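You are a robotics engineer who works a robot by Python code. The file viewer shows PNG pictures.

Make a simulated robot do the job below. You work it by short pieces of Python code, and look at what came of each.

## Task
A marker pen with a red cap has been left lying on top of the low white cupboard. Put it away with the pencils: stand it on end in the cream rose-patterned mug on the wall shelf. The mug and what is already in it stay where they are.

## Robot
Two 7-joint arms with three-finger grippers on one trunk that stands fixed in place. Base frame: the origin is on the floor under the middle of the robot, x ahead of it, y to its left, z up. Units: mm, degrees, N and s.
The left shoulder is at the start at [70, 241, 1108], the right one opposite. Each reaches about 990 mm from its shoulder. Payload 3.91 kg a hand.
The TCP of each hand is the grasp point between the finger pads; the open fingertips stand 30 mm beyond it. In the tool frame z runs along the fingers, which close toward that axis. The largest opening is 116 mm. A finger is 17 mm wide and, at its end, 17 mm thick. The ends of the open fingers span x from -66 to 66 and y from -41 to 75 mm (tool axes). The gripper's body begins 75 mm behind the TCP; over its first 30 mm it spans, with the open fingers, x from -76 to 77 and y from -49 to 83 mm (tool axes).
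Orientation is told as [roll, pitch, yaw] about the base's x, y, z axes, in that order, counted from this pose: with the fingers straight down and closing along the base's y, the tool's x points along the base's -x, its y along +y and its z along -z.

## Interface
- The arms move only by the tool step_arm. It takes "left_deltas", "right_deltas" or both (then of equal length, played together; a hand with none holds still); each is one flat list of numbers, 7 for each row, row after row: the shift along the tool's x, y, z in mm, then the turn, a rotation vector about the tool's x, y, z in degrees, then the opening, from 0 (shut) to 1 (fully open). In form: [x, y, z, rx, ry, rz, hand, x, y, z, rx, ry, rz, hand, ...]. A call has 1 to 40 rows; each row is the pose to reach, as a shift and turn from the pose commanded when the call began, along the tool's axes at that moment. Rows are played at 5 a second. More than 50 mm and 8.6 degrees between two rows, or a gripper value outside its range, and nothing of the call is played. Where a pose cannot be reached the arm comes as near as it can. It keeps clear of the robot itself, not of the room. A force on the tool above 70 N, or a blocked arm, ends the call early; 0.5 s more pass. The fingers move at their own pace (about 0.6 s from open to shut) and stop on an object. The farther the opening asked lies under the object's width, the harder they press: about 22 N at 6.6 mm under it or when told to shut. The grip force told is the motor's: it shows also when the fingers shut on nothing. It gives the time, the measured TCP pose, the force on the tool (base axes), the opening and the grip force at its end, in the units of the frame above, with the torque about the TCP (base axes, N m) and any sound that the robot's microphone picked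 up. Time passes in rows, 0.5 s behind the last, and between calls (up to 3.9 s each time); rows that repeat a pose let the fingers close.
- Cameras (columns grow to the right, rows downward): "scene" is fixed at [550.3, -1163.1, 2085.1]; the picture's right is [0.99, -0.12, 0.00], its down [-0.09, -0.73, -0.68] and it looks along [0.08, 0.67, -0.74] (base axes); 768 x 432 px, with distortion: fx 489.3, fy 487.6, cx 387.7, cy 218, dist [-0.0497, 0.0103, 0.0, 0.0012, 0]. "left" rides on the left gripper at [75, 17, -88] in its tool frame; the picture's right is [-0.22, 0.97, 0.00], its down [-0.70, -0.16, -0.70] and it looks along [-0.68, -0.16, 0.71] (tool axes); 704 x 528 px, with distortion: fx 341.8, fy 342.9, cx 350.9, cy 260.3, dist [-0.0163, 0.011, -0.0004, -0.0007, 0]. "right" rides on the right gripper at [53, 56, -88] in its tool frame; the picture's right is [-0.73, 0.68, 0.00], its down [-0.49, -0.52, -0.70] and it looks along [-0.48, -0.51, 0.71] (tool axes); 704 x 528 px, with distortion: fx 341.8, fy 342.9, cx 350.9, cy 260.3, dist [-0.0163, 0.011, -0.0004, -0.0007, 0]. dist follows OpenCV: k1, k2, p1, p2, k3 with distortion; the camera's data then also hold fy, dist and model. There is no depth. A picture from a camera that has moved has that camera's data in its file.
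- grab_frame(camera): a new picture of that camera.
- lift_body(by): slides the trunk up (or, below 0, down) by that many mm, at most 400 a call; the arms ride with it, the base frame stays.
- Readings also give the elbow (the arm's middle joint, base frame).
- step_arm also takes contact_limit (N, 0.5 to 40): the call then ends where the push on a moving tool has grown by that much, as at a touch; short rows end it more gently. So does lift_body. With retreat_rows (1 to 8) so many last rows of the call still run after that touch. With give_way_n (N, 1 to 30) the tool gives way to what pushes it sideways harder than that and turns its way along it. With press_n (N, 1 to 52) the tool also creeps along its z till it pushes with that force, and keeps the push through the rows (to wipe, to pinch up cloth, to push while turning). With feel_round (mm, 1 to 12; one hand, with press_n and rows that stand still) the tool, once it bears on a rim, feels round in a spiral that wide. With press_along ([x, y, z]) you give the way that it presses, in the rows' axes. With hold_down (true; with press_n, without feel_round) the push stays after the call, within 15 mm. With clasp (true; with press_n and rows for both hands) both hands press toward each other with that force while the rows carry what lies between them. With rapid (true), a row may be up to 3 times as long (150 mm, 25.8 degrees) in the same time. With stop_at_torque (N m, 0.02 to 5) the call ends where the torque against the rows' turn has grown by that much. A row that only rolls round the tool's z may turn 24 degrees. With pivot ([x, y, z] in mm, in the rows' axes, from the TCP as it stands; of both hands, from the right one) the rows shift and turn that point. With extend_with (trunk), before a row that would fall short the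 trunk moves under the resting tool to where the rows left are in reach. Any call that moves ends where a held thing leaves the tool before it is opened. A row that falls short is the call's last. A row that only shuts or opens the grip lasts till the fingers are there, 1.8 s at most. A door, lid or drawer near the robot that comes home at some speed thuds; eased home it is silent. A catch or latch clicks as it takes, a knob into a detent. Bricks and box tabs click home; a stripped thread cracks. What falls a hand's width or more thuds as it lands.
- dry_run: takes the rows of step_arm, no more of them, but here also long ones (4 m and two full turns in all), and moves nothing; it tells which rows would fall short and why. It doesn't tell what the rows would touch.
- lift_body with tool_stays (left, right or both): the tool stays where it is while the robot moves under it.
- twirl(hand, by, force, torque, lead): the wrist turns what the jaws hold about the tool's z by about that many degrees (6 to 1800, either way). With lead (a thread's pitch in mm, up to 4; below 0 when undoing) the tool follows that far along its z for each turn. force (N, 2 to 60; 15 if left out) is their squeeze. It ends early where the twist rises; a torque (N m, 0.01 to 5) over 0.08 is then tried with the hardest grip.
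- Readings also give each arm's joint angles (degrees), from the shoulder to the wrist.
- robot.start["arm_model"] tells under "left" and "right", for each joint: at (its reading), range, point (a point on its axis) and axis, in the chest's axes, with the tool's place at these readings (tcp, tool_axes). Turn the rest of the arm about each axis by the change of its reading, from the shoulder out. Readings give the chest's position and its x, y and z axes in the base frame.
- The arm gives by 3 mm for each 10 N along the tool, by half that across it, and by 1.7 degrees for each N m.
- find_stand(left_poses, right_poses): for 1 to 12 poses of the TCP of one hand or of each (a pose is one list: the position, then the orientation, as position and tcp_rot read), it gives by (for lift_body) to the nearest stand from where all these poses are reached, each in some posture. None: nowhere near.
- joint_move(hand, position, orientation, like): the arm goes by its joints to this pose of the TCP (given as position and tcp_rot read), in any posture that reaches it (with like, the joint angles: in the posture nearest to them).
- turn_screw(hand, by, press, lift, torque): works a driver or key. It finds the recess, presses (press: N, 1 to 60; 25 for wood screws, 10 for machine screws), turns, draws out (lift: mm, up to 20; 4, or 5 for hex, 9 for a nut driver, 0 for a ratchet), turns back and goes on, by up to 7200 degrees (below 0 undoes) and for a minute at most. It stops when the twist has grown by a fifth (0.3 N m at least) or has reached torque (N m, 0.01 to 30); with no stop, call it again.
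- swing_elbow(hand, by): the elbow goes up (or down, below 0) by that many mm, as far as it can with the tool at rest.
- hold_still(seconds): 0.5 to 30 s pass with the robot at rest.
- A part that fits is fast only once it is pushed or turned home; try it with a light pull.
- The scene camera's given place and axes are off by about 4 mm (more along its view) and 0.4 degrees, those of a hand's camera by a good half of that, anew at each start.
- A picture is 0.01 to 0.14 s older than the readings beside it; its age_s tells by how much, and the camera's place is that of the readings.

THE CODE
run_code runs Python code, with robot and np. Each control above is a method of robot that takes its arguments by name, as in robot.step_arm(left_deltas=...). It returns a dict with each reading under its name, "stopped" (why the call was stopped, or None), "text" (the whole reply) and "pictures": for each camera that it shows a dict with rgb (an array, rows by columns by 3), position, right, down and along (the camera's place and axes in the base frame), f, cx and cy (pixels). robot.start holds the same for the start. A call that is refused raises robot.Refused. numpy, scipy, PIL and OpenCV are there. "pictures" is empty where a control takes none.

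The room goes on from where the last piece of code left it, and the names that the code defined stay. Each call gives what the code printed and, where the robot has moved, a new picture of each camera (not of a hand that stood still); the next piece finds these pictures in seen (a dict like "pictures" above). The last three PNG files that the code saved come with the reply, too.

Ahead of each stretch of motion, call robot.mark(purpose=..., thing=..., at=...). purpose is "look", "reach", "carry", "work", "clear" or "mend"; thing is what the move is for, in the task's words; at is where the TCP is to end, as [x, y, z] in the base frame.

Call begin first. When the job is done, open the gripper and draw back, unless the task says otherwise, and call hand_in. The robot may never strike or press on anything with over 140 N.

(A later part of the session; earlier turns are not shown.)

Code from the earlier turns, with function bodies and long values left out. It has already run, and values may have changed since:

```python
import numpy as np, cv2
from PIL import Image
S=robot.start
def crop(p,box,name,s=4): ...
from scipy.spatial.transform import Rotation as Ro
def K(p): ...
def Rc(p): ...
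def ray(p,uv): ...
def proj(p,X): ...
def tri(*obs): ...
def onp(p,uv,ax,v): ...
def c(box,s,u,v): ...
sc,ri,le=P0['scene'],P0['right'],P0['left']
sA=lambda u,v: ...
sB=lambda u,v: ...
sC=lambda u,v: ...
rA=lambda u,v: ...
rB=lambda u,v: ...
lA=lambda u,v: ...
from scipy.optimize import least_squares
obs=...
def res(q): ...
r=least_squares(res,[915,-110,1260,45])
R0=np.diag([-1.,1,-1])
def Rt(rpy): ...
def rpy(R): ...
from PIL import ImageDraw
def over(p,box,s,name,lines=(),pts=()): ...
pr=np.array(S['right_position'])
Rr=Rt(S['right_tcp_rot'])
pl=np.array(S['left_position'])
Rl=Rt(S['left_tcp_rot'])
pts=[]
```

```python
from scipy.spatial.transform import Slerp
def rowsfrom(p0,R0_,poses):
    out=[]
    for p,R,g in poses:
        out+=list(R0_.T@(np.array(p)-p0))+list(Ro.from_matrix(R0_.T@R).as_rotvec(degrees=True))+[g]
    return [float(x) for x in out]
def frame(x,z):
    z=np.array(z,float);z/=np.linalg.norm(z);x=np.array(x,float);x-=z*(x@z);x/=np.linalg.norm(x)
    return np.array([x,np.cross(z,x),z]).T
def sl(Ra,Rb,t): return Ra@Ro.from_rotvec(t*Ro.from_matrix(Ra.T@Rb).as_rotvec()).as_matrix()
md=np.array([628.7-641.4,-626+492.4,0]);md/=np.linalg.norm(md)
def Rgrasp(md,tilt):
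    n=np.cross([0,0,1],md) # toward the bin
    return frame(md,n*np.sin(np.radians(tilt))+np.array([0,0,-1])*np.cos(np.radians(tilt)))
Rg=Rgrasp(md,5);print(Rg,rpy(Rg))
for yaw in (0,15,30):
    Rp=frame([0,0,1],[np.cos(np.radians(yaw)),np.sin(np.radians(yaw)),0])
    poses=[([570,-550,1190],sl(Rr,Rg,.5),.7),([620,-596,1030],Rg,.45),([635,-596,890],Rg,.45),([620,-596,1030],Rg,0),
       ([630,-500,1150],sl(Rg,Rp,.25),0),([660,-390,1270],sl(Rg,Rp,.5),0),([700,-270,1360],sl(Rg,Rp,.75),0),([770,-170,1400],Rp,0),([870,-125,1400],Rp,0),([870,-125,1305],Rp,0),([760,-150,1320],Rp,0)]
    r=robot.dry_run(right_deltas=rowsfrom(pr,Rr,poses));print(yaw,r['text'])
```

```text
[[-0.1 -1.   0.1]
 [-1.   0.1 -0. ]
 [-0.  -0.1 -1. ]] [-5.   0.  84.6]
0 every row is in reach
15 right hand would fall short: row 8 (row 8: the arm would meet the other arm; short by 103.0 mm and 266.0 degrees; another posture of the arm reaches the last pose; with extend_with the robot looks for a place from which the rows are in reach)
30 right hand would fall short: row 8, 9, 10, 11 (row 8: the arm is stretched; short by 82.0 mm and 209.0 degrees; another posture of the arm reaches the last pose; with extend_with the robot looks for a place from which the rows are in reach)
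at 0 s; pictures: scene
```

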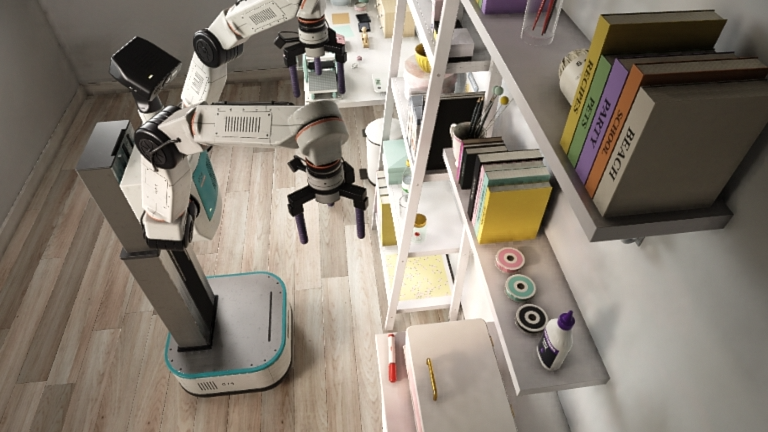

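```python
AM=S['arm_model']
CH=np.array(S['chest position']);CA=np.array(S['chest axes']).T
def fk(q,side='right',ch=None):
    ch=CH if ch is None else ch
    m=AM[side];R=np.eye(3);t=np.zeros(3);pts=[]
    for i in range(7):
        p=np.array(m['point'][i]);a=np.array(m['axis'][i]);a=a/np.linalg.norm(a)
        pts.append(R@p+t)
        Ri=Ro.from_rotvec(a*np.radians(q[i]-m['at'][i])).as_matrix()
        t=t+R@(p-Ri@p);R=R@Ri
    T=R@np.array(m['tcp'])+t
    return ch+CA@T,CA@R@np.array(m['tool_axes']).T,np.array([ch+CA@p for p in pts])
q0=np.array(S['right_joint angles']);print(fk(q0))
def ikstep(q,p,R,side='right',ch=None,n=4):
    q=q.copy()
    def e(q):
        T,Rq,_=fk(q,side,ch);return np.r_[(p-T)/4,Ro.from_matrix(R@Rq.T).as_rotvec(degrees=True)]
    for _ in range(n):
        e0=e(q);J=np.array([(e0-e(q+np.eye(7)[i]*.01))/.01 for i in range(7)]).T
        q+=J.T@np.linalg.solve(J@J.T+1e-4*np.eye(6),e0)
    return q
def sim(q,p0,Ra,poses,side='right',ch=None,N=8):
    for p,R,g in poses:
        p=np.array(p,float)
        for t in np.linspace(0,1,N+1)[1:]: q=ikstep(q,p0+(p-p0)*t,sl(Ra,R,t),side,ch,2)
        p0,Ra=p,R;pts=fk(q,side,ch)[2];print(p,q,'elb',pts[3],'wr',pts[5])
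    return q
for yaw in (0,15):
    Rp=frame([0,0,1],[np.cos(np.radians(yaw)),np.sin(np.radians(yaw)),0])
    poses=[([570,-550,1190],sl(Rr,Rg,.5),.7),([620,-596,1030],Rg,.45),([635,-596,890],Rg,.45),([620,-596,1030],Rg,0),
       ([630,-500,1150],sl(Rg,Rp,.25),0),([660,-390,1270],sl(Rg,Rp,.5),0),([700,-270,1360],sl(Rg,Rp,.75),0),([770,-170,1400],Rp,0),([870,-125,1400],Rp,0),([870,-125,1305],Rp,0),([760,-150,1320],Rp,0)]
    sim(q0,pr,Rr,poses);print()
```

```text
(array([ 517.4, -482.8, 1354.9]), array([[-1., -0.,  0.],
       [-0.,  1., -0.],
       [-0., -0., -1.]]), array([[  70.4, -165.4, 1109.4],
       [  70.4, -241.3, 1109.4],
       [  98.9, -255.1, 1215.8],
       [ 192.5, -302.6, 1454.9],
       [ 291.7, -357.2, 1516.4],
       [ 516.6, -482.4, 1580. ],
       [ 516.9, -482.6, 1524.9]]))
[ 570. -550. 1190.] [161.1  18.3 -22.   72.2  20.4 -96.6 -39. ] elb [ 211.3 -369.3 1428.4] wr [ 560.5 -545.3 1414.8]
[ 620. -596. 1030.] [149.8  33.6 -11.3  72.    0.  -77.4 -83.5] elb [ 250.9 -451.5 1356.8] wr [ 600.5 -594.  1254.2]
[ 635. -596.  890.] [136.5  36.8  -8.1  73.1  -5.3 -61.3 -88.5] elb [ 295.9 -466.6 1300.2] wr [ 615.5 -594.  1114.2]
[ 620. -596. 1030.] [149.9  33.6 -11.2  72.   -0.  -77.4 -83.4] elb [ 250.8 -451.7 1356.7] wr [ 600.5 -594.  1254.2]
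[ 630. -500. 1150.] [168.8  20.  -10.6  93.9 -18.3 -54.9 -89.9] elb [ 168.5 -373.7 1442.3] wr [ 542.1 -443.5 1349.3]
[ 660. -390. 1270.] [177.7   7.8  -3.8 101.  -32.6 -38.3 -94.1] elb [ 117.7 -293.7 1474.1] wr [ 503.6 -313.9 1412.7]
[ 700. -270. 1360.] [179.6  -6.6  -1.4 101.5 -49.4 -15.5 -96.2] elb [ 105.3 -199.5 1476.9] wr [ 493.4 -214.6 1429.7]
[ 770. -170. 1400.] [ 165.6  -35.1  -23.8   95.1  -48.9   26.4 -107.6] elb [ 176.2  -39.3 1402.6] wr [ 545.  -169.9 1399.9]
[ 870. -125. 1400.] [ 151.   -28.5  -22.8   71.7  -48.5   11.7 -102.5] elb [ 257.2  -75.8 1384.6] wr [ 645.  -124.9 1399.9]
[ 870. -125. 1305.] [ 141.2  -41.9  -38.1   81.6  -30.7   24.9 -109.8] elb [ 271.4   -9.5 1318.7] wr [ 645.  -124.9 1304.9]
[ 760. -150. 1320.] [ 158.2  -50.3  -32.4  104.2  -38.6   36.9 -108.1] elb [ 188.8   32.  1331.3] wr [ 535.  -149.9 1319.9]

[ 570. -550. 1190.] [161.1  18.3 -22.   72.2  20.4 -96.6 -39. ] elb [ 211.3 -369.3 1428.4] wr [ 560.5 -545.3 1414.8]
[ 620. -596. 1030.] [149.8  33.6 -11.3  72.    0.  -77.4 -83.5] elb [ 250.9 -451.5 1356.8] wr [ 600.5 -594.  1254.2]
[ 635. -596.  890.] [136.5  36.8  -8.1  73.1  -5.3 -61.3 -88.5] elb [ 295.9 -466.6 1300.2] wr [ 615.5 -594.  1114.2]
[ 620. -596. 1030.] [149.9  33.6 -11.2  72.   -0.  -77.4 -83.4] elb [ 250.8 -451.7 1356.7] wr [ 600.5 -594.  1254.2]
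[ 630. -500. 1150.] [170.7  23.1 -10.2  95.1 -19.4 -52.5 -93.5] elb [ 156.4 -391.6 1438. ] wr [ 531.8 -454.5 1347.2]
[ 660. -390. 1270.] [ 180.1   15.    -2.7  103.1  -35.   -33.3 -101.4] elb [ 102.2 -338.4 1466.6] wr [ 489.  -341.5 1407.9]
[ 700. -270. 1360.] [ 180.8    4.9    1.1  103.7  -52.6   -7.2 -108.5] elb [  97.4 -272.6 1478.6] wr [ 484.7 -260.  1424.6]
[ 770. -170. 1400.] [ 169.2  -11.1   -8.    94.7  -57.5   31.8 -128.9] elb [ 169.9 -174.7 1461. ] wr [ 552.6 -228.2 1399.9]
[ 870. -125. 1400.] [ 153.5  -10.2   -5.    72.   -59.3   21.2 -121.1] elb [ 262.  -178.8 1421.4] wr [ 652.6 -183.2 1399.9]
[ 870. -125. 1305.] [ 149.5  -19.1  -13.5   81.9  -41.8   35.7 -136.2] elb [ 276.4 -127.6 1396.8] wr [ 652.6 -183.1 1304.9]
[ 760. -150. 1320.] [ 166.4  -21.6  -11.7  104.3  -45.4   44.5 -138.8] elb [ 182.7 -111.4 1438.8] wr [ 542.6 -208.1 1319.9]
at 0 s; pictures: none, as the robot has not moved
```

```python
qg=sim(q0,pr,Rr,poses[:3]+[([625,-596,950],Rg,0)])
ch2=CH+[0,0,180]
for yaw,pit in ((0,0),(15,0),(-10,0),(0,15),(15,15)):
    y_,p_=np.radians([yaw,pit])
    Rp=frame([0,0,1],[np.cos(y_)*np.cos(p_),np.sin(y_)*np.cos(p_),-np.sin(p_)])
    print(yaw,pit)
    ps=[([650,-520,1230],sl(Rg,Rp,.25),0),([690,-420,1310],sl(Rg,Rp,.5),0),([740,-290,1370],sl(Rg,Rp,.75),0),([800,-160,1400],Rp,0),([870,-125,1400],Rp,0),([870,-125,1305],Rp,0),([760,-150,1320],Rp,0)]
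    sim(qg,np.array([625,-596,1130.]),Rg,ps,ch=ch2)
```

```text
[ 570. -550. 1190.] [161.1  18.3 -22.   72.2  20.4 -96.6 -39. ] elb [ 211.3 -369.3 1428.4] wr [ 560.5 -545.3 1414.8]
[ 620. -596. 1030.] [149.8  33.6 -11.3  72.    0.  -77.4 -83.5] elb [ 250.9 -451.5 1356.8] wr [ 600.5 -594.  1254.2]
[ 635. -596.  890.] [136.5  36.8  -8.1  73.1  -5.3 -61.3 -88.5] elb [ 295.9 -466.6 1300.2] wr [ 615.5 -594.  1114.2]
[ 625. -596.  950.] [143.7  35.6 -10.4  74.6  -3.8 -67.2 -86.5] elb [ 272.2 -461.5 1330.3] wr [ 605.5 -594.  1174.2]
0 0
[ 650. -520. 1230.] [159.7  21.4 -13.2  95.9 -23.7 -40.5 -92.4] elb [ 218.8 -383.3 1598.9] wr [ 562.1 -463.5 1429.3]
[ 690. -420. 1310.] [164.2   0.2 -14.1 107.6 -40.7 -11.9 -92.8] elb [ 201.2 -250.9 1637. ] wr [ 533.6 -343.9 1452.7]
[ 740. -290. 1370.] [158.  -33.7 -24.2 110.5 -40.3  21.3 -97.9] elb [ 215.8  -47.4 1570.9] wr [ 533.4 -234.6 1439.7]
[ 800. -160. 1400.] [ 140.6  -52.4  -40.3  103.3  -22.3   42.7 -120. ] elb [ 243.6   38.8 1461.2] wr [ 575.  -159.9 1399.9]
[ 870. -125. 1400.] [ 132.8  -47.1  -42.6   86.9  -16.1   31.5 -121. ] elb [ 283.5   14.6 1454. ] wr [ 645.  -124.9 1399.9]
[ 870. -125. 1305.] [ 120.8  -50.8  -48.3   89.3   -3.1   37.6 -130.1] elb [ 298.6   30.  1400.2] wr [ 645.  -124.9 1304.9]
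[ 760. -150. 1320.] [ 132.4  -62.6  -44.   112.9  -12.8   49.8 -122.6] elb [ 226.6   76.9 1400.5] wr [ 535.  -149.9 1319.9]
15 0
[ 650. -520. 1230.] [161.5  24.7 -12.7  97.  -25.  -38.2 -96.4] elb [ 205.8 -402.8 1595.3] wr [ 551.8 -474.5 1427.2]
[ 690. -420. 1310.] [ 166.8    8.   -13.1  109.3  -43.7   -6.1 -101.6] elb [ 184.6 -300.  1638. ] wr [ 519.  -371.5 1447.9]
[ 740. -290. 1370.] [ 161.5  -19.4  -18.7  112.1  -43.8   32.  -116.2] elb [ 211.7 -128.6 1613.9] wr [ 524.7 -280.  1434.6]
[ 800. -160. 1400.] [ 149.7  -31.3  -22.9  102.9  -38.4   58.9 -141.3] elb [ 259.2  -60.2 1553.1] wr [ 582.6 -218.1 1399.9]
[ 870. -125. 1400.] [ 141.4  -28.9  -23.3   87.2  -33.8   48.2 -138.7] elb [ 299.8  -73.8 1528.8] wr [ 652.6 -183.1 1399.9]
[ 870. -125. 1305.] [ 132.5  -31.4  -25.1   89.6  -26.    56.8 -148.3] elb [ 328.3  -60.3 1486.1] wr [ 652.6 -183.1 1304.9]
[ 760. -150. 1320.] [ 145.6  -38.8  -22.8  112.9  -31.5   70.7 -148.5] elb [ 262.4  -19.4 1517.2] wr [ 542.6 -208.1 1319.9]
-10 0
[ 650. -520. 1230.] [158.4  19.5 -13.4  95.  -22.6 -42.5 -89.8] elb [ 227.2 -372.  1599.8] wr [ 569.6 -457.  1430.5]
[ 690. -420. 1310.] [162.6  -3.2 -14.2 105.8 -38.3 -17.6 -87.6] elb [ 211.1 -228.8 1633. ] wr [ 545.6 -327.2 1455.5]
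[ 740. -290. 1370.] [156.8 -37.9 -24.8 108.  -41.5  10.1 -85.4] elb [ 215.9  -24.7 1553.8] wr [ 544.4 -205.9 1442.7]
[ 800. -160. 1400.] [ 131.1  -60.8  -53.4  101.   -19.1   27.4 -104. ] elb [ 236.4   68.9 1408.7] wr [ 578.4 -120.9 1399.9]
[ 870. -125. 1400.] [ 123.6  -54.2  -56.9   83.9  -12.9   16.1 -104.8] elb [ 279.    42.8 1406.6] wr [ 648.4  -85.9 1399.9]
[ 870. -125. 1305.] [ 104.7  -58.4  -71.7   86.4    4.    19.8 -112.8] elb [ 285.8   57.8 1335.4] wr [ 648.4  -85.9 1304.9]
[ 760. -150. 1320.] [ 115.2  -71.2  -65.1  110.5   -8.5   31.9 -105.7] elb [ 209.2   99.6 1339.7] wr [ 538.4 -110.9 1319.9]
0 15
[ 650. -520. 1230.] [158.9  24.3 -11.   92.6 -20.8 -47.3 -94.4] elb [ 220.5 -399.3 1590.2] wr [ 572.4 -473.3 1436. ]
[ 690. -420. 1310.] [165.2  11.6  -7.2 102.2 -36.1 -28.1 -98.9] elb [ 193.7 -320.  1630.9] wr [ 550.7 -357.5 1475.3]
[ 740. -290. 1370.] [165.3  -8.3  -6.5 104.5 -49.4  -4.7 -99.9] elb [ 194.4 -191.9 1636. ] wr [ 550.1 -244.4 1481.8]
[ 800. -160. 1400.] [ 156.3  -34.   -18.5   98.5  -47.1   24.  -110.9] elb [ 224.4  -43.  1563.2] wr [ 582.6 -159.9 1458.1]
[ 870. -125. 1400.] [ 147.   -28.9  -16.8   81.8  -48.    12.4 -106.5] elb [ 275.7  -70.9 1547.9] wr [ 652.6 -124.9 1458.1]
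[ 870. -125. 1305.] [ 135.3  -40.7  -30.5   86.5  -33.    24.3 -112.3] elb [ 295.4  -12.7 1476.7] wr [ 652.6 -124.9 1363.1]
[ 760. -150. 1320.] [ 151.2  -49.8  -25.1  110.1  -37.2   37.4 -112.8] elb [ 216.4   32.4 1493.8] wr [ 542.6 -149.9 1378.1]
15 15
[ 650. -520. 1230.] [160.6  27.3 -10.4  93.6 -22.  -45.5 -98.3] elb [ 209.1 -416.3 1586.3] wr [ 563.4 -482.9 1434.3]
[ 690. -420. 1310.] [ 167.5   19.2   -5.7  103.6  -38.9  -24.6 -107.1] elb [ 177.3 -366.1 1622.5] wr [ 537.8 -382.4 1471.4]
[ 740. -290. 1370.] [ 166.6    4.5   -3.1  105.9  -53.9    1.4 -113.9] elb [ 187.1 -272.1 1640.7] wr [ 542.4 -286.8 1477.6]
[ 800. -160. 1400.] [ 158.3  -11.8   -6.3   98.2  -56.6   29.8 -132.4] elb [ 234.6 -169.4 1614.8] wr [ 590.  -216.2 1458.1]
[ 870. -125. 1400.] [ 148.4  -10.3   -3.    82.   -59.2   20.5 -125.4] elb [ 289.1 -176.8 1582.6] wr [ 660.  -181.2 1458.1]
[ 870. -125. 1305.] [ 141.   -19.1  -11.4   86.7  -44.1   33.9 -137.9] elb [ 316.7 -126.5 1542.7] wr [ 660.  -181.2 1363.1]
[ 760. -150. 1320.] [ 156.3  -22.6  -10.2  110.1  -45.1   45.1 -143.3] elb [ 238.1 -104.4 1591.3] wr [ 550.  -206.2 1378.1]
at 0 s; pictures: none, as the robot has not moved
```

```python
lo,hi=np.array(AM['right']['range']).T
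def swivel(pts):
    s,e,w=pts[1],pts[3],pts[5];u=(w-s)/np.linalg.norm(w-s);up=np.array([0,0,1])-u*u[2];up/=np.linalg.norm(up);o=np.cross(u,up)
    return np.degrees(np.arctan2((e-s)@o,(e-s)@up))
def iksw(q,p,R,sw,ch):
    def e(q):
        T,Rq,pts=fk(q,'right',ch);return np.r_[(p-T)/4,Ro.from_matrix(R@Rq.T).as_rotvec(degrees=True),(swivel(pts)-sw)*.5]
    r=least_squares(e,q,max_nfev=15);return r.x
def simsw(q,p0,Ra,poses,sws,ch,N=4):
    sw0=swivel(fk(q,'right',ch)[2])
    for (p,R,g),sw in zip(poses,sws):
        p=np.array(p,float)
        for t in np.linspace(0,1,N+1)[1:]: q=iksw(q,p0+(p-p0)*t,sl(Ra,R,t),sw0+(sw-sw0)*t,ch)
        p0,Ra,sw0=p,R,sw;pts=fk(q,'right',ch)[2];print(p,q,'elb',pts[3],sw)
    return q
print(swivel(fk(q0)[2]),swivel(fk(qg)[2]))
for dz in (0,180):
  for yaw,sw in ((0,45),(0,80),(15,80)):
    y_=np.radians(yaw);Rp=frame([0,0,1],[np.cos(y_),np.sin(y_),0]);print(dz,yaw,sw)
    ps=[([650,-520,1230],sl(Rg,Rp,.25),0),([690,-420,1310],sl(Rg,Rp,.5),0),([740,-290,1370],sl(Rg,Rp,.75),0),([800,-160,1400],Rp,0),([870,-125,1400],Rp,0),([870,-125,1305],Rp,0)]
    simsw(qg,np.array([625,-596,950.+dz]),Rg,ps,[sw]*7,CH+[0,0,dz])
```

```text
-1.4689803819284537 20.903267991258005
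0 0 45
[ 650. -520. 1230.] [166.4  36.3  10.4  79.2 -30.6 -81.3 -75.2] elb [ 172.4 -455.7 1395.1] 45
[ 690. -420. 1310.] [169.9  33.7  20.4  89.5 -55.5 -66.5 -77.5] elb [ 155.6 -437.1 1413.4] 45
[ 740. -290. 1370.] [163.3  31.5  34.7  93.4 -85.6 -56.8 -74.9] elb [ 189.4 -419.2 1413. ] 45
[ 800. -160. 1400.] [ 151.2   26.4   44.2   89.  -120.8  -44.5  -72.9] elb [ 255.2 -385.4 1397.6] 45
[ 870. -125. 1400.] [ 140.7   18.1   48.4   71.7 -118.5  -41.   -79.7] elb [ 314.8 -333.1 1373.6] 45
[ 870. -125. 1305.] [ 137.    20.7   46.1   81.6 -133.8  -46.5  -61.2] elb [ 328.7 -350.2 1353.1] 45
0 0 80
[ 650. -520. 1230.] [ 150.2   56.1   49.1   79.2  -48.8 -107.7  -56. ] elb [ 201.4 -534.8 1295.6] 80
[ 690. -420. 1310.] [147.5  53.   60.7  89.5 -70.7 -96.6 -64.9] elb [ 215.5 -519.8 1307.9] 80
[ 740. -290. 1370.] [135.8  46.6  76.1  93.4 -96.  -85.2 -75.3] elb [ 269.1 -488.5 1302.8] 80
[ 800. -160. 1400.] [ 124.9   37.6   83.2   89.  -124.1  -64.2  -91. ] elb [ 329.2 -441.8 1285. ] 80
[ 870. -125. 1400.] [ 120.1   26.4   84.7   71.7 -127.   -57.6  -96. ] elb [ 371.  -377.2 1280. ] 80
[ 870. -125. 1305.] [ 113.7   30.8   82.8   81.6 -138.1  -59.9  -84.2] elb [ 378.  -403.5 1240.1] 80
0 15 80
[ 650. -520. 1230.] [ 153.2   57.3   45.9   80.5  -48.7 -102.5  -61.1] elb [ 189.4 -540.2 1295. ] 80
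[ 690. -420. 1310.] [153.   55.7  54.4  91.5 -69.9 -84.6 -74.6] elb [ 191.7 -532.2 1306. ] 80
[ 740. -290. 1370.] [141.2  51.3  69.2  95.3 -94.5 -66.5 -87.7] elb [ 239.  -511.4 1300.7] 80
[ 800. -160. 1400.] [ 128.    42.7   78.1   88.6 -119.4  -40.2 -106.6] elb [ 305.4 -469.2 1284.9] 80
[ 870. -125. 1400.] [ 121.8   31.5   81.3   71.9 -118.7  -35.7 -113.4] elb [ 355.3 -407.5 1280.1] 80
[ 870. -125. 1305.] [ 115.4   36.2   79.9   81.8 -137.9  -36.1  -96.3] elb [ 359.6 -434.2 1240.2] 80
180 0 45
[ 650. -520. 1230.] [161.5  43.9   5.5  95.9 -52.8 -60.7 -67.1] elb [ 186.5 -495.6 1534. ] 45
[ 690. -420. 1310.] [164.1  40.1  14.6 107.6 -83.9 -54.9 -55.8] elb [ 179.7 -473.4 1558.1] 45
[ 740. -290. 1370.] [ 155.    36.1   29.4  110.5 -113.8  -58.4  -45.3] elb [ 226.1 -446.5 1557.1] 45
[ 800. -160. 1400.] [ 141.1   29.1   39.5  103.3 -144.5  -58.   -43.5] elb [ 299.1 -403.1 1533.3] 45
[ 870. -125. 1400.] [ 131.9   21.6   44.2   86.9 -143.8  -52.6  -48.4] elb [ 348.3 -356.4 1507.3] 45
[ 870. -125. 1305.] [ 124.4   21.3   42.3   89.3 -152.2  -59.6  -37.2] elb [ 374.8 -355.5 1469.1] 45
180 0 80
[ 650. -520. 1230.] [141.1  68.   46.   95.9 -68.1 -91.8 -52.5] elb [ 188.5 -575.8 1399.7] 80
[ 690. -420. 1310.] [136.8  64.   57.  107.6 -90.2 -87.2 -54.1] elb [ 211.1 -562.  1413.3] 80
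[ 740. -290. 1370.] [ 122.4   55.1   72.8  110.5 -115.3  -83.3  -59.4] elb [ 275.6 -527.2 1408.2] 80
[ 800. -160. 1400.] [ 111.3   43.7   79.   103.3 -145.4  -68.2  -71.7] elb [ 342.2 -474.2 1388.7] 80
[ 870. -125. 1400.] [ 107.5   33.    80.8   86.9 -147.8  -61.8  -75. ] elb [ 384.4 -416.3 1382.8] 80
[ 870. -125. 1305.] [  99.9   33.8   78.5   89.3 -158.5  -63.7  -65.7] elb [ 391.6 -421.1 1339.1] 80
180 15 80
[ 650. -520. 1230.] [145.2  69.4  41.6  97.  -68.4 -86.4 -57.7] elb [ 176.1 -580.1 1399.1] 80
[ 690. -420. 1310.] [144.   67.1  49.  109.2 -92.2 -74.3 -63.6] elb [ 185.4 -572.7 1411.5] 80
[ 740. -290. 1370.] [ 127.9   60.6   66.2  112.1 -120.   -62.8  -70. ] elb [ 242.2 -549.2 1406.3] 80
[ 800. -160. 1400.] [ 113.9   49.6   75.3  102.9 -152.9  -42.2  -79.7] elb [ 314.6 -503.  1388.6] 80
[ 870. -125. 1400.] [ 108.8   38.6   78.6   87.2 -153.8  -37.4  -82.8] elb [ 364.8 -447.6 1382.9] 80
[ 870. -125. 1305.] [ 100.7   39.6   77.2   89.6 -170.1  -39.5  -69.5] elb [ 371.5 -453.1 1339.2] 80
at 0 s; pictures: none, as the robot has not moved
```

```python
from scipy.interpolate import PchipInterpolator, CubicSpline
cmd={'right':[pr.copy(),Rr.copy(),1.0],'left':[pl.copy(),Rl.copy(),1.0]}
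def ease(n):
    t=np.linspace(0,1,n+1)[1:];return .35*t+.65*(3*t**2-2*t**3)
def line(side,p,R,g,n):
    p0,Ra,g0=cmd[side];p=np.array(p,float)
    return [(p0+(p-p0)*t,sl(Ra,R,t),g0+(g-g0)*t) for t in ease(n)]
def go(right=None,left=None,dry=False,**kw):
    a={}
    for s,ps in (('right',right),('left',left)):
        if ps: a[s+'_deltas']=rowsfrom(cmd[s][0],cmd[s][1],ps)
    if dry: return robot.dry_run(**a)['text']
    r=robot.step_arm(**a,**kw)
    for s,ps in (('right',right),('left',left)):
        if ps:
            cmd[s]=[np.array(ps[-1][0],float),ps[-1][1],ps[-1][2]]
            if r['stopped']: cmd[s][0]=np.array(r[s+'_position']);cmd[s][1]=Rt(r[s+'_tcp_rot'])
    print(r['text']);return r
pre=np.array([618,-594,1000.])
ps=line('right',pre,Rg,.48,15)
print(go(ps,dry=True))
robot.mark(purpose='reach',thing='marker pen with a red cap',at=[637,-596,891])
r=go(ps)
```

```text
every row is in reach
time_s: 4.2
left_position: [513.6, -42.1, 1409.9]
left_tcp_rot: [0.1, 0.2, 0.0]
left_ft_force: [-0.1, -0.7, -0.6]
left_torque: [-0.01, -0.02, 0.01]
left_grip_width: 116.1
left_grasp_force: 0.0
left_joint angles: [156.5, -11.7, 36.9, 36.4, 67.2, -162.8, 108.5]
left_elbow: [236.0, 148.0, 1427.1]
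right_position: [615.3, -589.3, 999.8]
right_tcp_rot: [-4.9, 0.0, 84.6]
right_ft_force: [1.2, -0.5, -0.2]
right_torque: [0.02, -0.02, -0.05]
right_grip_width: 57.0
right_grasp_force: 0.1
right_joint angles: [150.6, 34.2, -11.6, 76.5, -3.1, -72.6, -83.6]
right_elbow: [245.2, -453.3, 1356.6]
right joints allow a turn about the tool's z of: [290.0, -120.0]
trunk travel left (down, up): [-645.0, 195.0]
chest position: [4.7, -1.8, 1107.7]
chest axes: [[1.0, 0.0, -0.0036], [0.0, 1.0, 0.0021], [0.0036, -0.0021, 1.0]]
at 4 s; pictures: scene, right
```

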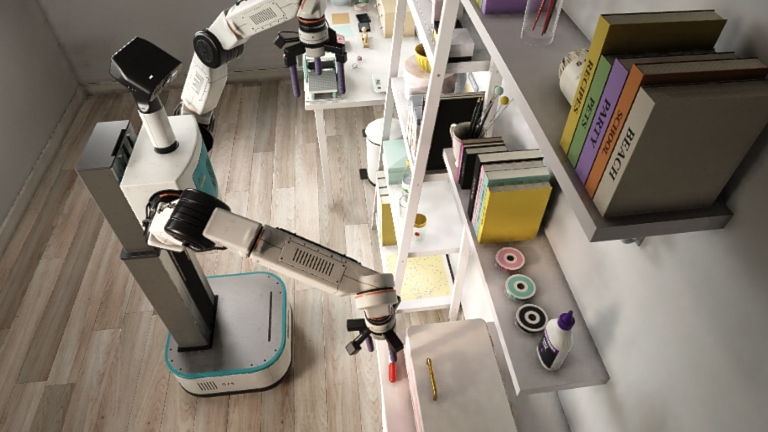

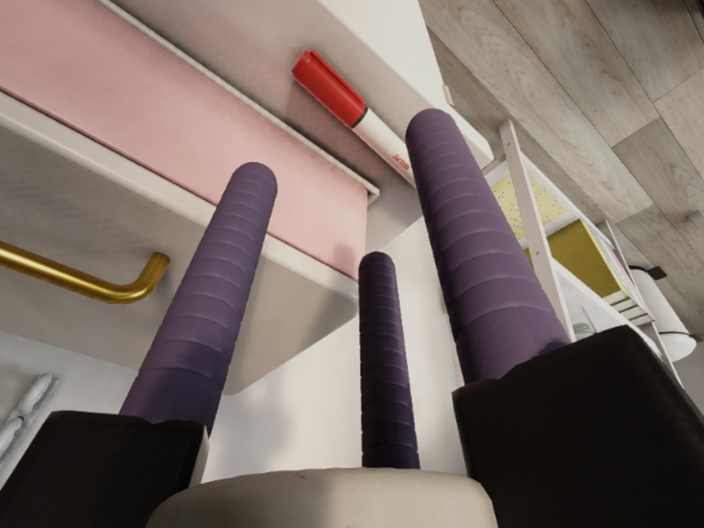

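```python
P1=dict(seen);r1=P1['right']
g=robot.grab_frame(camera='right');print(g['text'])
print(r1['position'],g['pictures']['right']['position'])
crop(r1,(270,30,470,230),'a.png',5)
crop(P1['scene'],(330,270,450,400),'b.png',8)
crop(r1,(0,0,400,400),'c.png',3)
```

```text
taken
[ 547.3 -636.1 1083.6] [ 547.3 -636.1 1083.6]
at 4 s; pictures: a.png, b.png, c.png
```

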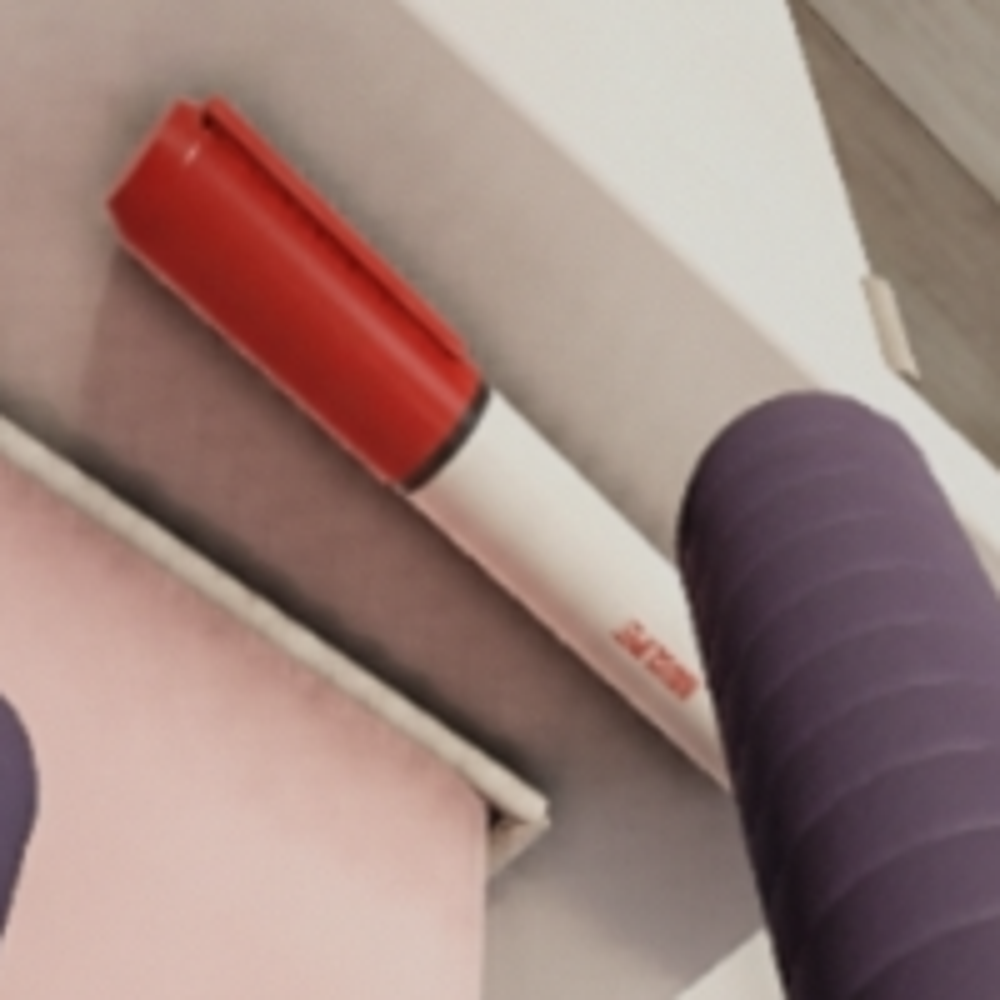

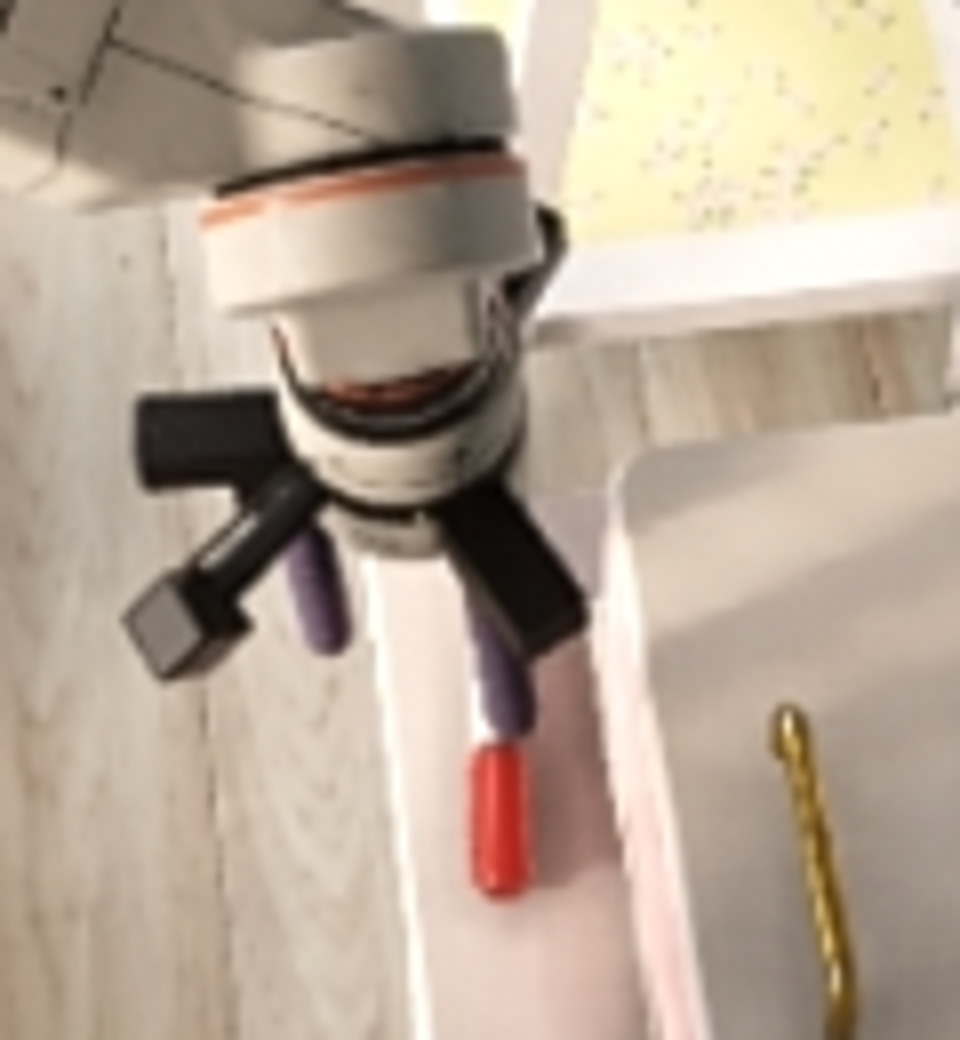

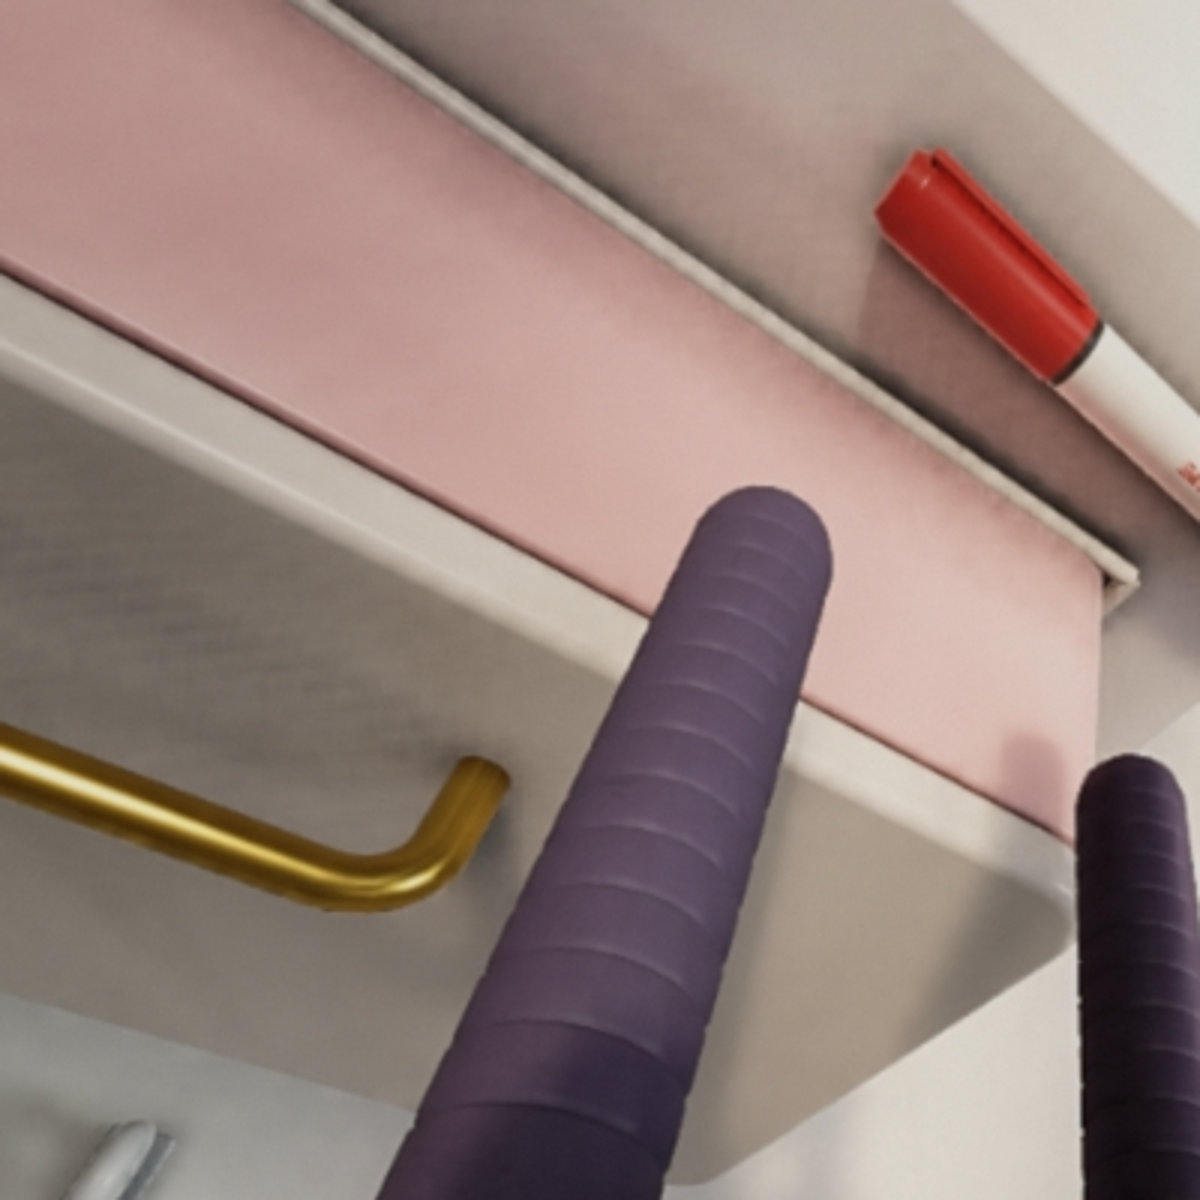

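```python
a1=lambda u,v:(r1,c((270,30),5,u,v))
c1=lambda u,v:(r1,c((0,0),3,u,v))
for n,o in [('bin base corner',(sA(305,287),rA(503,385),a1(548,818))),('cap end',(sA(230,538),rA(205,512),a1(143,152))),('joint',(sA(226,412),rA(313,422),a1(446,438))),
  ('logo',(sA(220,305),rA(413,345),a1(655,662))),('handle foot',(sA(474,408),rB(448,363),c1(484,778))),('handle bend',(sA(480,385),rB(447,384),c1(405,877))),('cup corner',(sA(118,207),rA(470,88),(r1,(492,160))))]:
    print(n,tri(*o),tri(*o[1:]))
for z in (862,868,874):
    print(z,[onp(*a1(*u),2,z) for u in [(143,152),(446,438),(700,690)]])
print('edges at 868',[onp(*a1(*u),2,868) for u in [(128,248),(390,482),(412,500),(725,790),(495,392),(675,562)]])
print('table edge',[onp(*a1(*u),2,859) for u in [(400,5),(810,380)]])
print('bin base',[onp(*c1(*u),2,866) for u in [(315,5),(720,290),(1137,582)]])
# lid front top edge: intersect planes from two views
def plane(p,u1,u2):
    o,d1=ray(p,u1);_,d2=ray(p,u2);n=np.cross(d1,d2);n/=np.linalg.norm(n);return n,n@o
def edge(pls,y):
    A=np.array([[n[0],n[2]] for n,d in pls]);b=np.array([d-n[1]*y for n,d in pls]);return np.linalg.lstsq(A,b,rcond=None)[0]
pls=[plane(r1,c1(0,345)[1],c1(1050,905)[1]),plane(ri,rA(330,745)[1],rA(510,565)[1])]
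print('lid edge',edge(pls,-560),edge(pls,-660))
pls=[plane(r1,a1(400,5)[1],a1(810,380)[1]),plane(ri,rA(0,612)[1],rA(470,88)[1])]
print('table edge',edge(pls,-560),edge(pls,-630))
def dia(p,u1,u2,X): 
    o,d1=ray(p,u1);_,d2=ray(p,u2);return d1,d2
n1=plane(r1,a1(412,500)[1],a1(725,790)[1]);n2=plane(r1,a1(495,392)[1],a1(675,562)[1]);X=onp(*a1(520,510),2,868)
print('barrel',n1[0]@X-n1[1],n2[0]@X-n2[1]);n3=plane(r1,a1(128,248)[1],a1(390,482)[1]);X=onp(*a1(295,295),2,868);print(n3[0]@X-n3[1])
```

```text
bin base corner (array([ 671.4, -528.1,  865.2]), [1.2, 0.2, 1.0]) (array([ 671.7, -528.5,  863.8]), [0.1, 0.1])
cap end (array([ 628.7, -626.8,  866. ]), [1.0, 0.9, 1.4]) (array([ 629.9, -627.8,  861.6]), [0.7, 0.7])
joint (array([ 633.3, -578.5,  868.4]), [1.7, 0.1, 1.8]) (array([ 633.9, -579.2,  864.9]), [0.3, 0.3])
logo (array([ 637. , -537.8,  875.2]), [2.0, 0.6, 2.2]) (array([ 638.2, -538.4,  871.5]), [0.6, 0.6])
handle foot (array([ 712.8, -638.3,  973.8]), [1.4, 1.2, 1.9]) (array([ 716. , -639.9,  970.1]), [0.2, 0.2])
handle bend (array([ 713.3, -641.4,  996.7]), [1.8, 2.2, 2.4]) (array([ 717.4, -643.4,  992.8]), [1.1, 1.1])
cup corner (array([ 602.3, -479.1,  855.2]), [2.0, 0.8, 2.1]) (array([ 601.9, -479.6,  854.1]), [1.2, 1.2])
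862 [array([ 630.4, -628. ,  862. ]), array([ 634.8, -578.4,  862. ]), array([ 640.7, -525.7,  862. ])]
868 [array([ 628.1, -628.2,  868. ]), array([ 632.4, -580. ,  868. ]), array([ 638.2, -528.7,  868. ])]
874 [array([ 625.9, -628.4,  874. ]), array([ 630. , -581.6,  874. ]), array([ 635.7, -531.7,  874. ])]
edges at 868 [array([ 638.3, -624.2,  868. ]), array([ 641.7, -582. ,  868. ]), array([ 641.8, -578.3,  868. ]), array([ 648.1, -513.6,  868. ]), array([ 623.9, -578.9,  868. ]), array([ 626.2, -545.3,  868. ])]
table edge [array([ 600.2, -612.8,  859. ]), array([ 600.1, -545.9,  859. ])]
bin base [array([ 669.9, -724.9,  866. ]), array([ 670.4, -646.7,  866. ]), array([ 670.9, -529.6,  866. ])]
lid edge [671.7 976.3] [680.7 964.9]
table edge [653.3 633.3] [625.3 752.3]
barrel -8.445433153683666 8.599076433148525
-8.936362364668412
at 4 s; pictures: none, as the robot has not moved
```

```python
def sync(r,s='right'): cmd[s][0]=np.array(r[s+'_position']);cmd[s][1]=Rt(r[s+'_tcp_rot'])
sync(r)
md=np.array([-0.1,-1,0]);md/=np.linalg.norm(md)
capend=np.array([629.4,-628.1,864.5]);gc=capend-md*31
Rg=Rgrasp(md,4)
tg=gc-Rg@np.array([0,5.8,20.]);print(tg)
robot.mark(purpose='reach',thing='marker pen with a red cap',at=list(map(float,tg)))
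r=go(line('right',tg-Rg[:,2]*30,Rg,.40,9))
P2=r['pictures']
```

```text
[ 636.9 -597.7  884.9]
time_s: 6.6
left_position: [513.7, -42.2, 1410.0]
left_tcp_rot: [0.1, 0.2, 0.0]
left_ft_force: [0.4, -0.4, -1.0]
left_torque: [-0.02, -0.02, -0.04]
left_grip_width: 116.1
left_grasp_force: 0.0
left_joint angles: [156.5, -11.6, 36.9, 36.4, 67.1, -162.8, 108.5]
left_elbow: [237.3, 146.7, 1428.6]
right_position: [637.4, -599.1, 915.5]
right_tcp_rot: [-4.1, -0.2, 84.1]
right_ft_force: [0.4, 0.4, -0.2]
right_torque: [-0.04, 0.0, 0.0]
right_grip_width: 46.4
right_grasp_force: 0.1
right_joint angles: [139.0, 36.5, -8.1, 72.1, -4.6, -66.2, -86.3]
right_elbow: [289.3, -463.1, 1309.0]
right joints allow a turn about the tool's z of: [290.0, -110.0]
trunk travel left (down, up): [-645.0, 195.0]
chest position: [4.9, -2.0, 1107.7]
chest axes: [[1.0, 0.0, -0.0038], [0.0, 1.0, 0.0023], [0.0038, -0.0023, 1.0]]
at 7 s; pictures: scene, right
```

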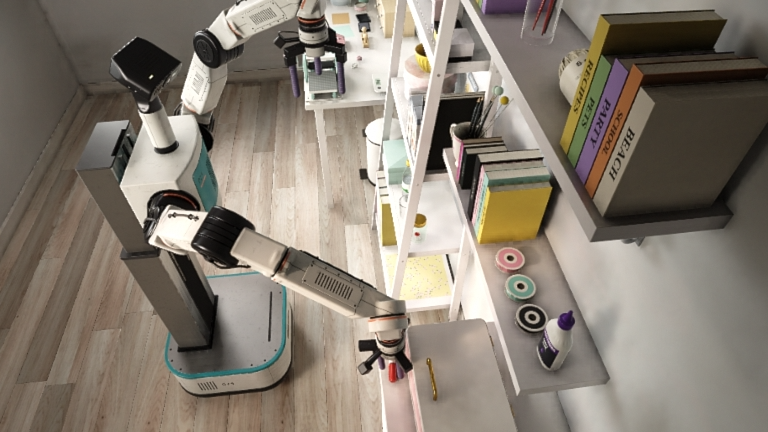

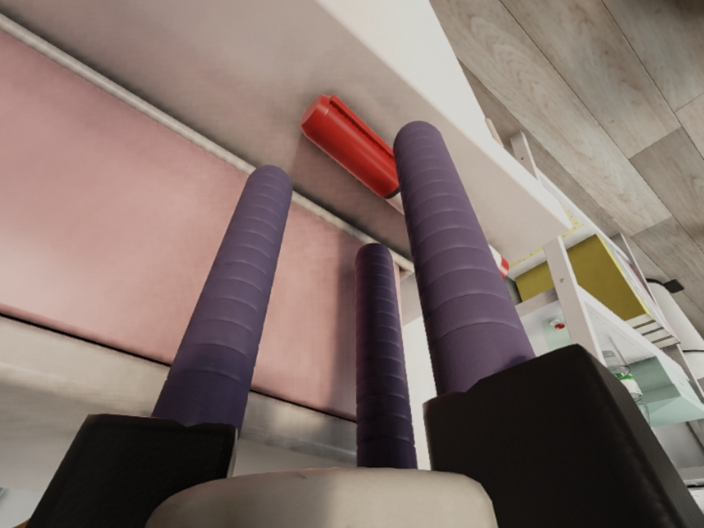

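```python
P2=dict(seen);r2=P2['right'];rr=r
T=np.array(r['right_position']);Rm=Rt(r['right_tcp_rot'])
def circ(cn,ax,rad,n=40):
    ax=np.array(ax,float);ax/=np.linalg.norm(ax);u=np.cross(ax,[.3,.1,.9]);u/=np.linalg.norm(u);v=np.cross(ax,u)
    return [np.array(cn)+rad*(u*np.cos(t)+v*np.sin(t)) for t in np.linspace(0,2*np.pi,n)]
L=[(circ(capend-md*s,md,rad),'cyan') for s,rad in ((0,7.5),(49,9),(136,8))]
for a in (90,210,330):
    e=np.array([np.cos(np.radians(a)),np.sin(np.radians(a)),0])*(46.4/2+8.5)
    L+=[(circ(T+Rm@(e+[0,0,z]),Rm[:,2],8.5),col) for z,col in ((21.5,'lime'),(51,'yellow'))]
over(r2,(230,70,530,300),4,'a.png',lines=L)
crop(P2['scene'],(340,290,450,400),'b.png',9)
pls=[plane(r1,c1(0,270)[1],c1(1070,840)[1]),plane(r2,(0,315),(355,422))]
print('lid lower edge',edge(pls,-560),edge(pls,-660))
print(tri(a1(143,152),(r2,(311,109.5))),tri(a1(548,818),(r2,(414,269))))
pls=[plane(r1,a1(400,5)[1],a1(810,380)[1]),plane(r2,(316,0),(570,229))]
print('table edge',edge(pls,-560),edge(pls,-630))
```

```text
lid lower edge [672.1 959.5] [672.4 959.4]
(array([ 630.5, -628.2,  862.3]), [0.3, 0.3]) (array([ 672.5, -528.4,  863.1]), [0.6, 0.6])
table edge [595.6 878.4] [595.1 880.4]
at 7 s; pictures: a.png, b.png
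```

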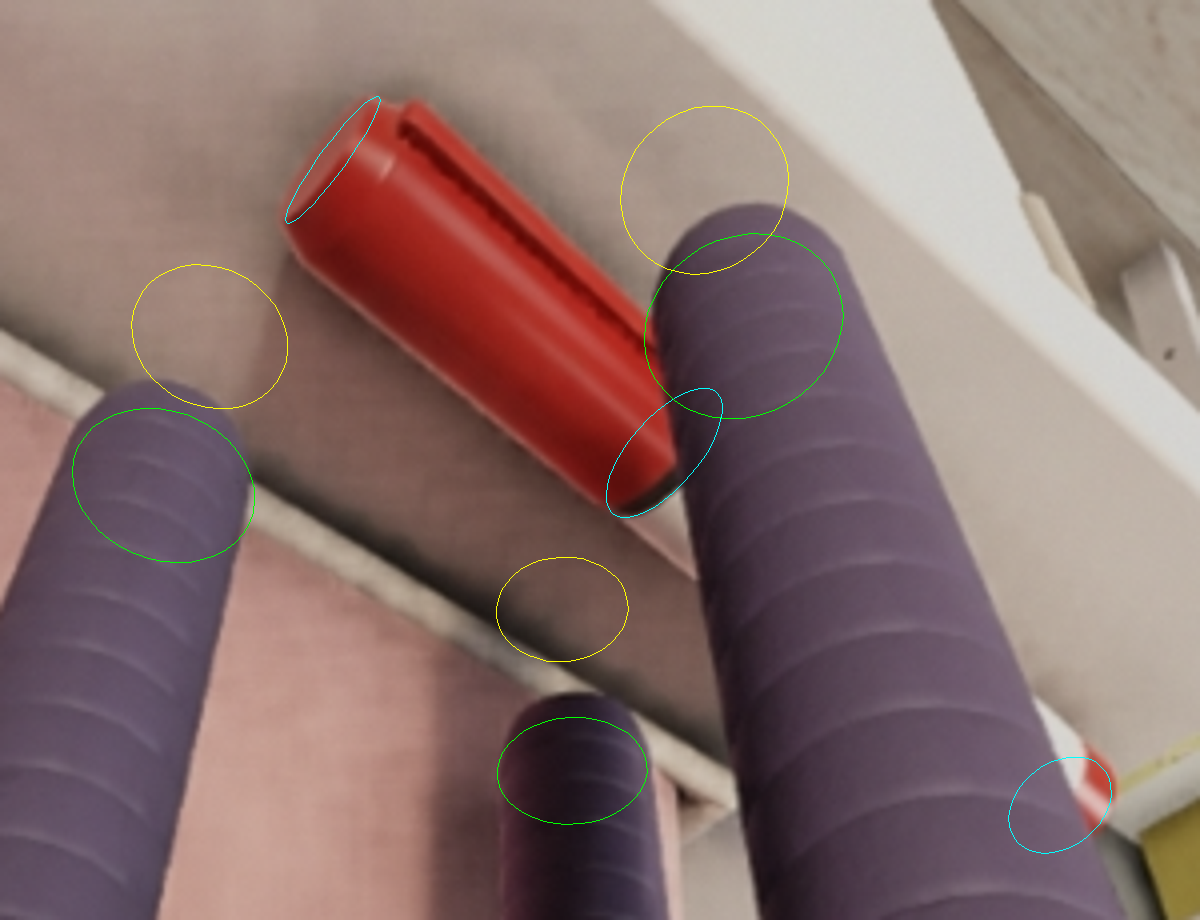

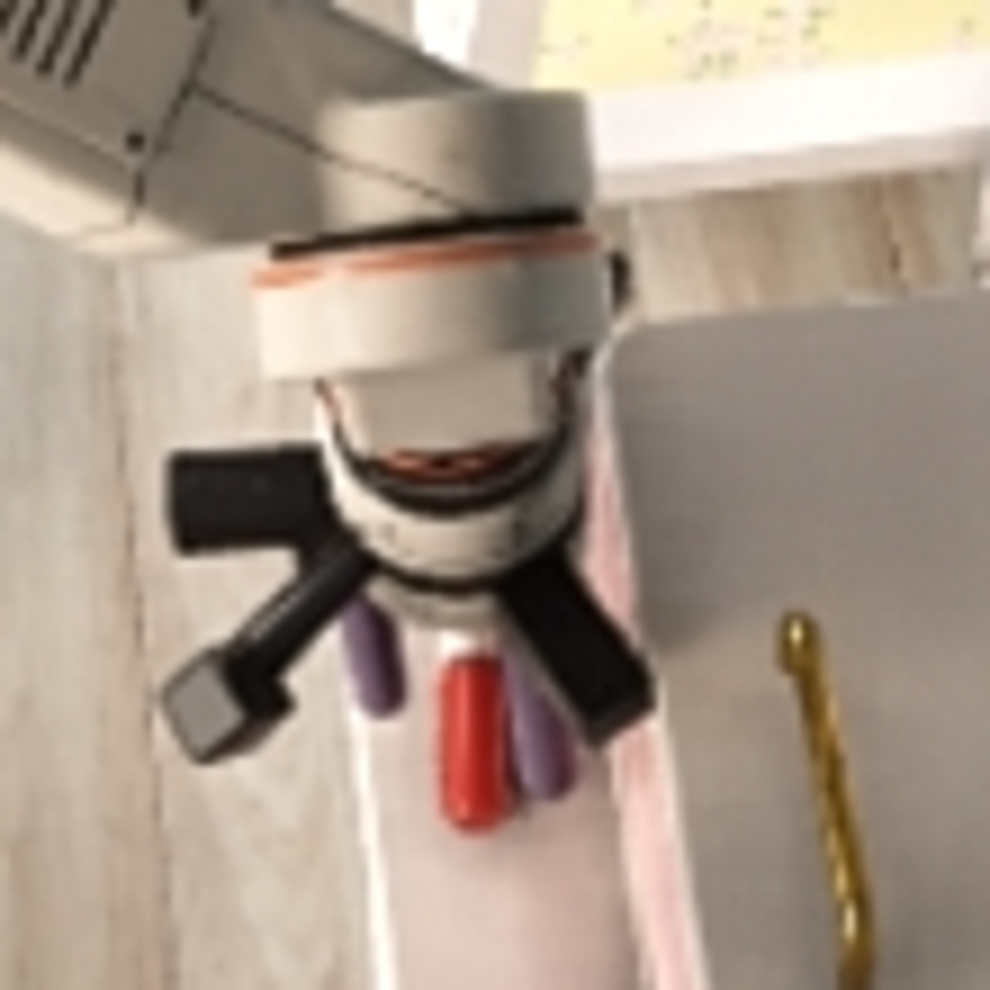

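```python
sync(r)
tg=np.array([637.5,-598.0,884.]);p0=cmd['right'][0].copy();pm=tg-Rg[:,2]*7
ps=[(p0+(pm-p0)*t,Rg,.40) for t in (.2,.42,.64,.85,1)]+[(pm+Rg[:,2]*1.2*i,Rg,.40) for i in range(1,11)]
r=go(ps,contact_limit=3)
```

```text
time_s: 9.2
left_position: [513.7, -42.3, 1409.9]
left_tcp_rot: [0.1, 0.2, 0.0]
left_ft_force: [-0.7, 0.2, 0.5]
left_torque: [0.0, 0.02, 0.02]
left_grip_width: 116.1
left_grasp_force: 0.0
left_joint angles: [156.5, -11.7, 36.9, 36.4, 67.2, -162.8, 108.5]
left_elbow: [238.0, 146.9, 1428.1]
right_position: [636.4, -599.2, 888.1]
right_tcp_rot: [-3.8, 0.0, 84.3]
right_ft_force: [0.6, -1.3, 1.1]
right_torque: [-0.03, 0.05, 0.02]
right_grip_width: 46.4
right_grasp_force: 0.1
right_joint angles: [136.6, 37.1, -7.6, 72.5, -5.7, -63.1, -87.3]
right_elbow: [294.0, -468.9, 1297.8]
right joints allow a turn about the tool's z of: [290.0, -110.0]
trunk travel left (down, up): [-645.0, 195.0]
chest position: [4.8, -1.9, 1107.7]
chest axes: [[1.0, 0.0, -0.0037], [0.0, 1.0, 0.0022], [0.0037, -0.0022, 1.0]]
stopped in row 10 (right hand): the force on the tool changed by as much as was asked; the commanded pose now lies on the row's line, as far along as the tool got
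at 9 s; pictures: scene, right
```

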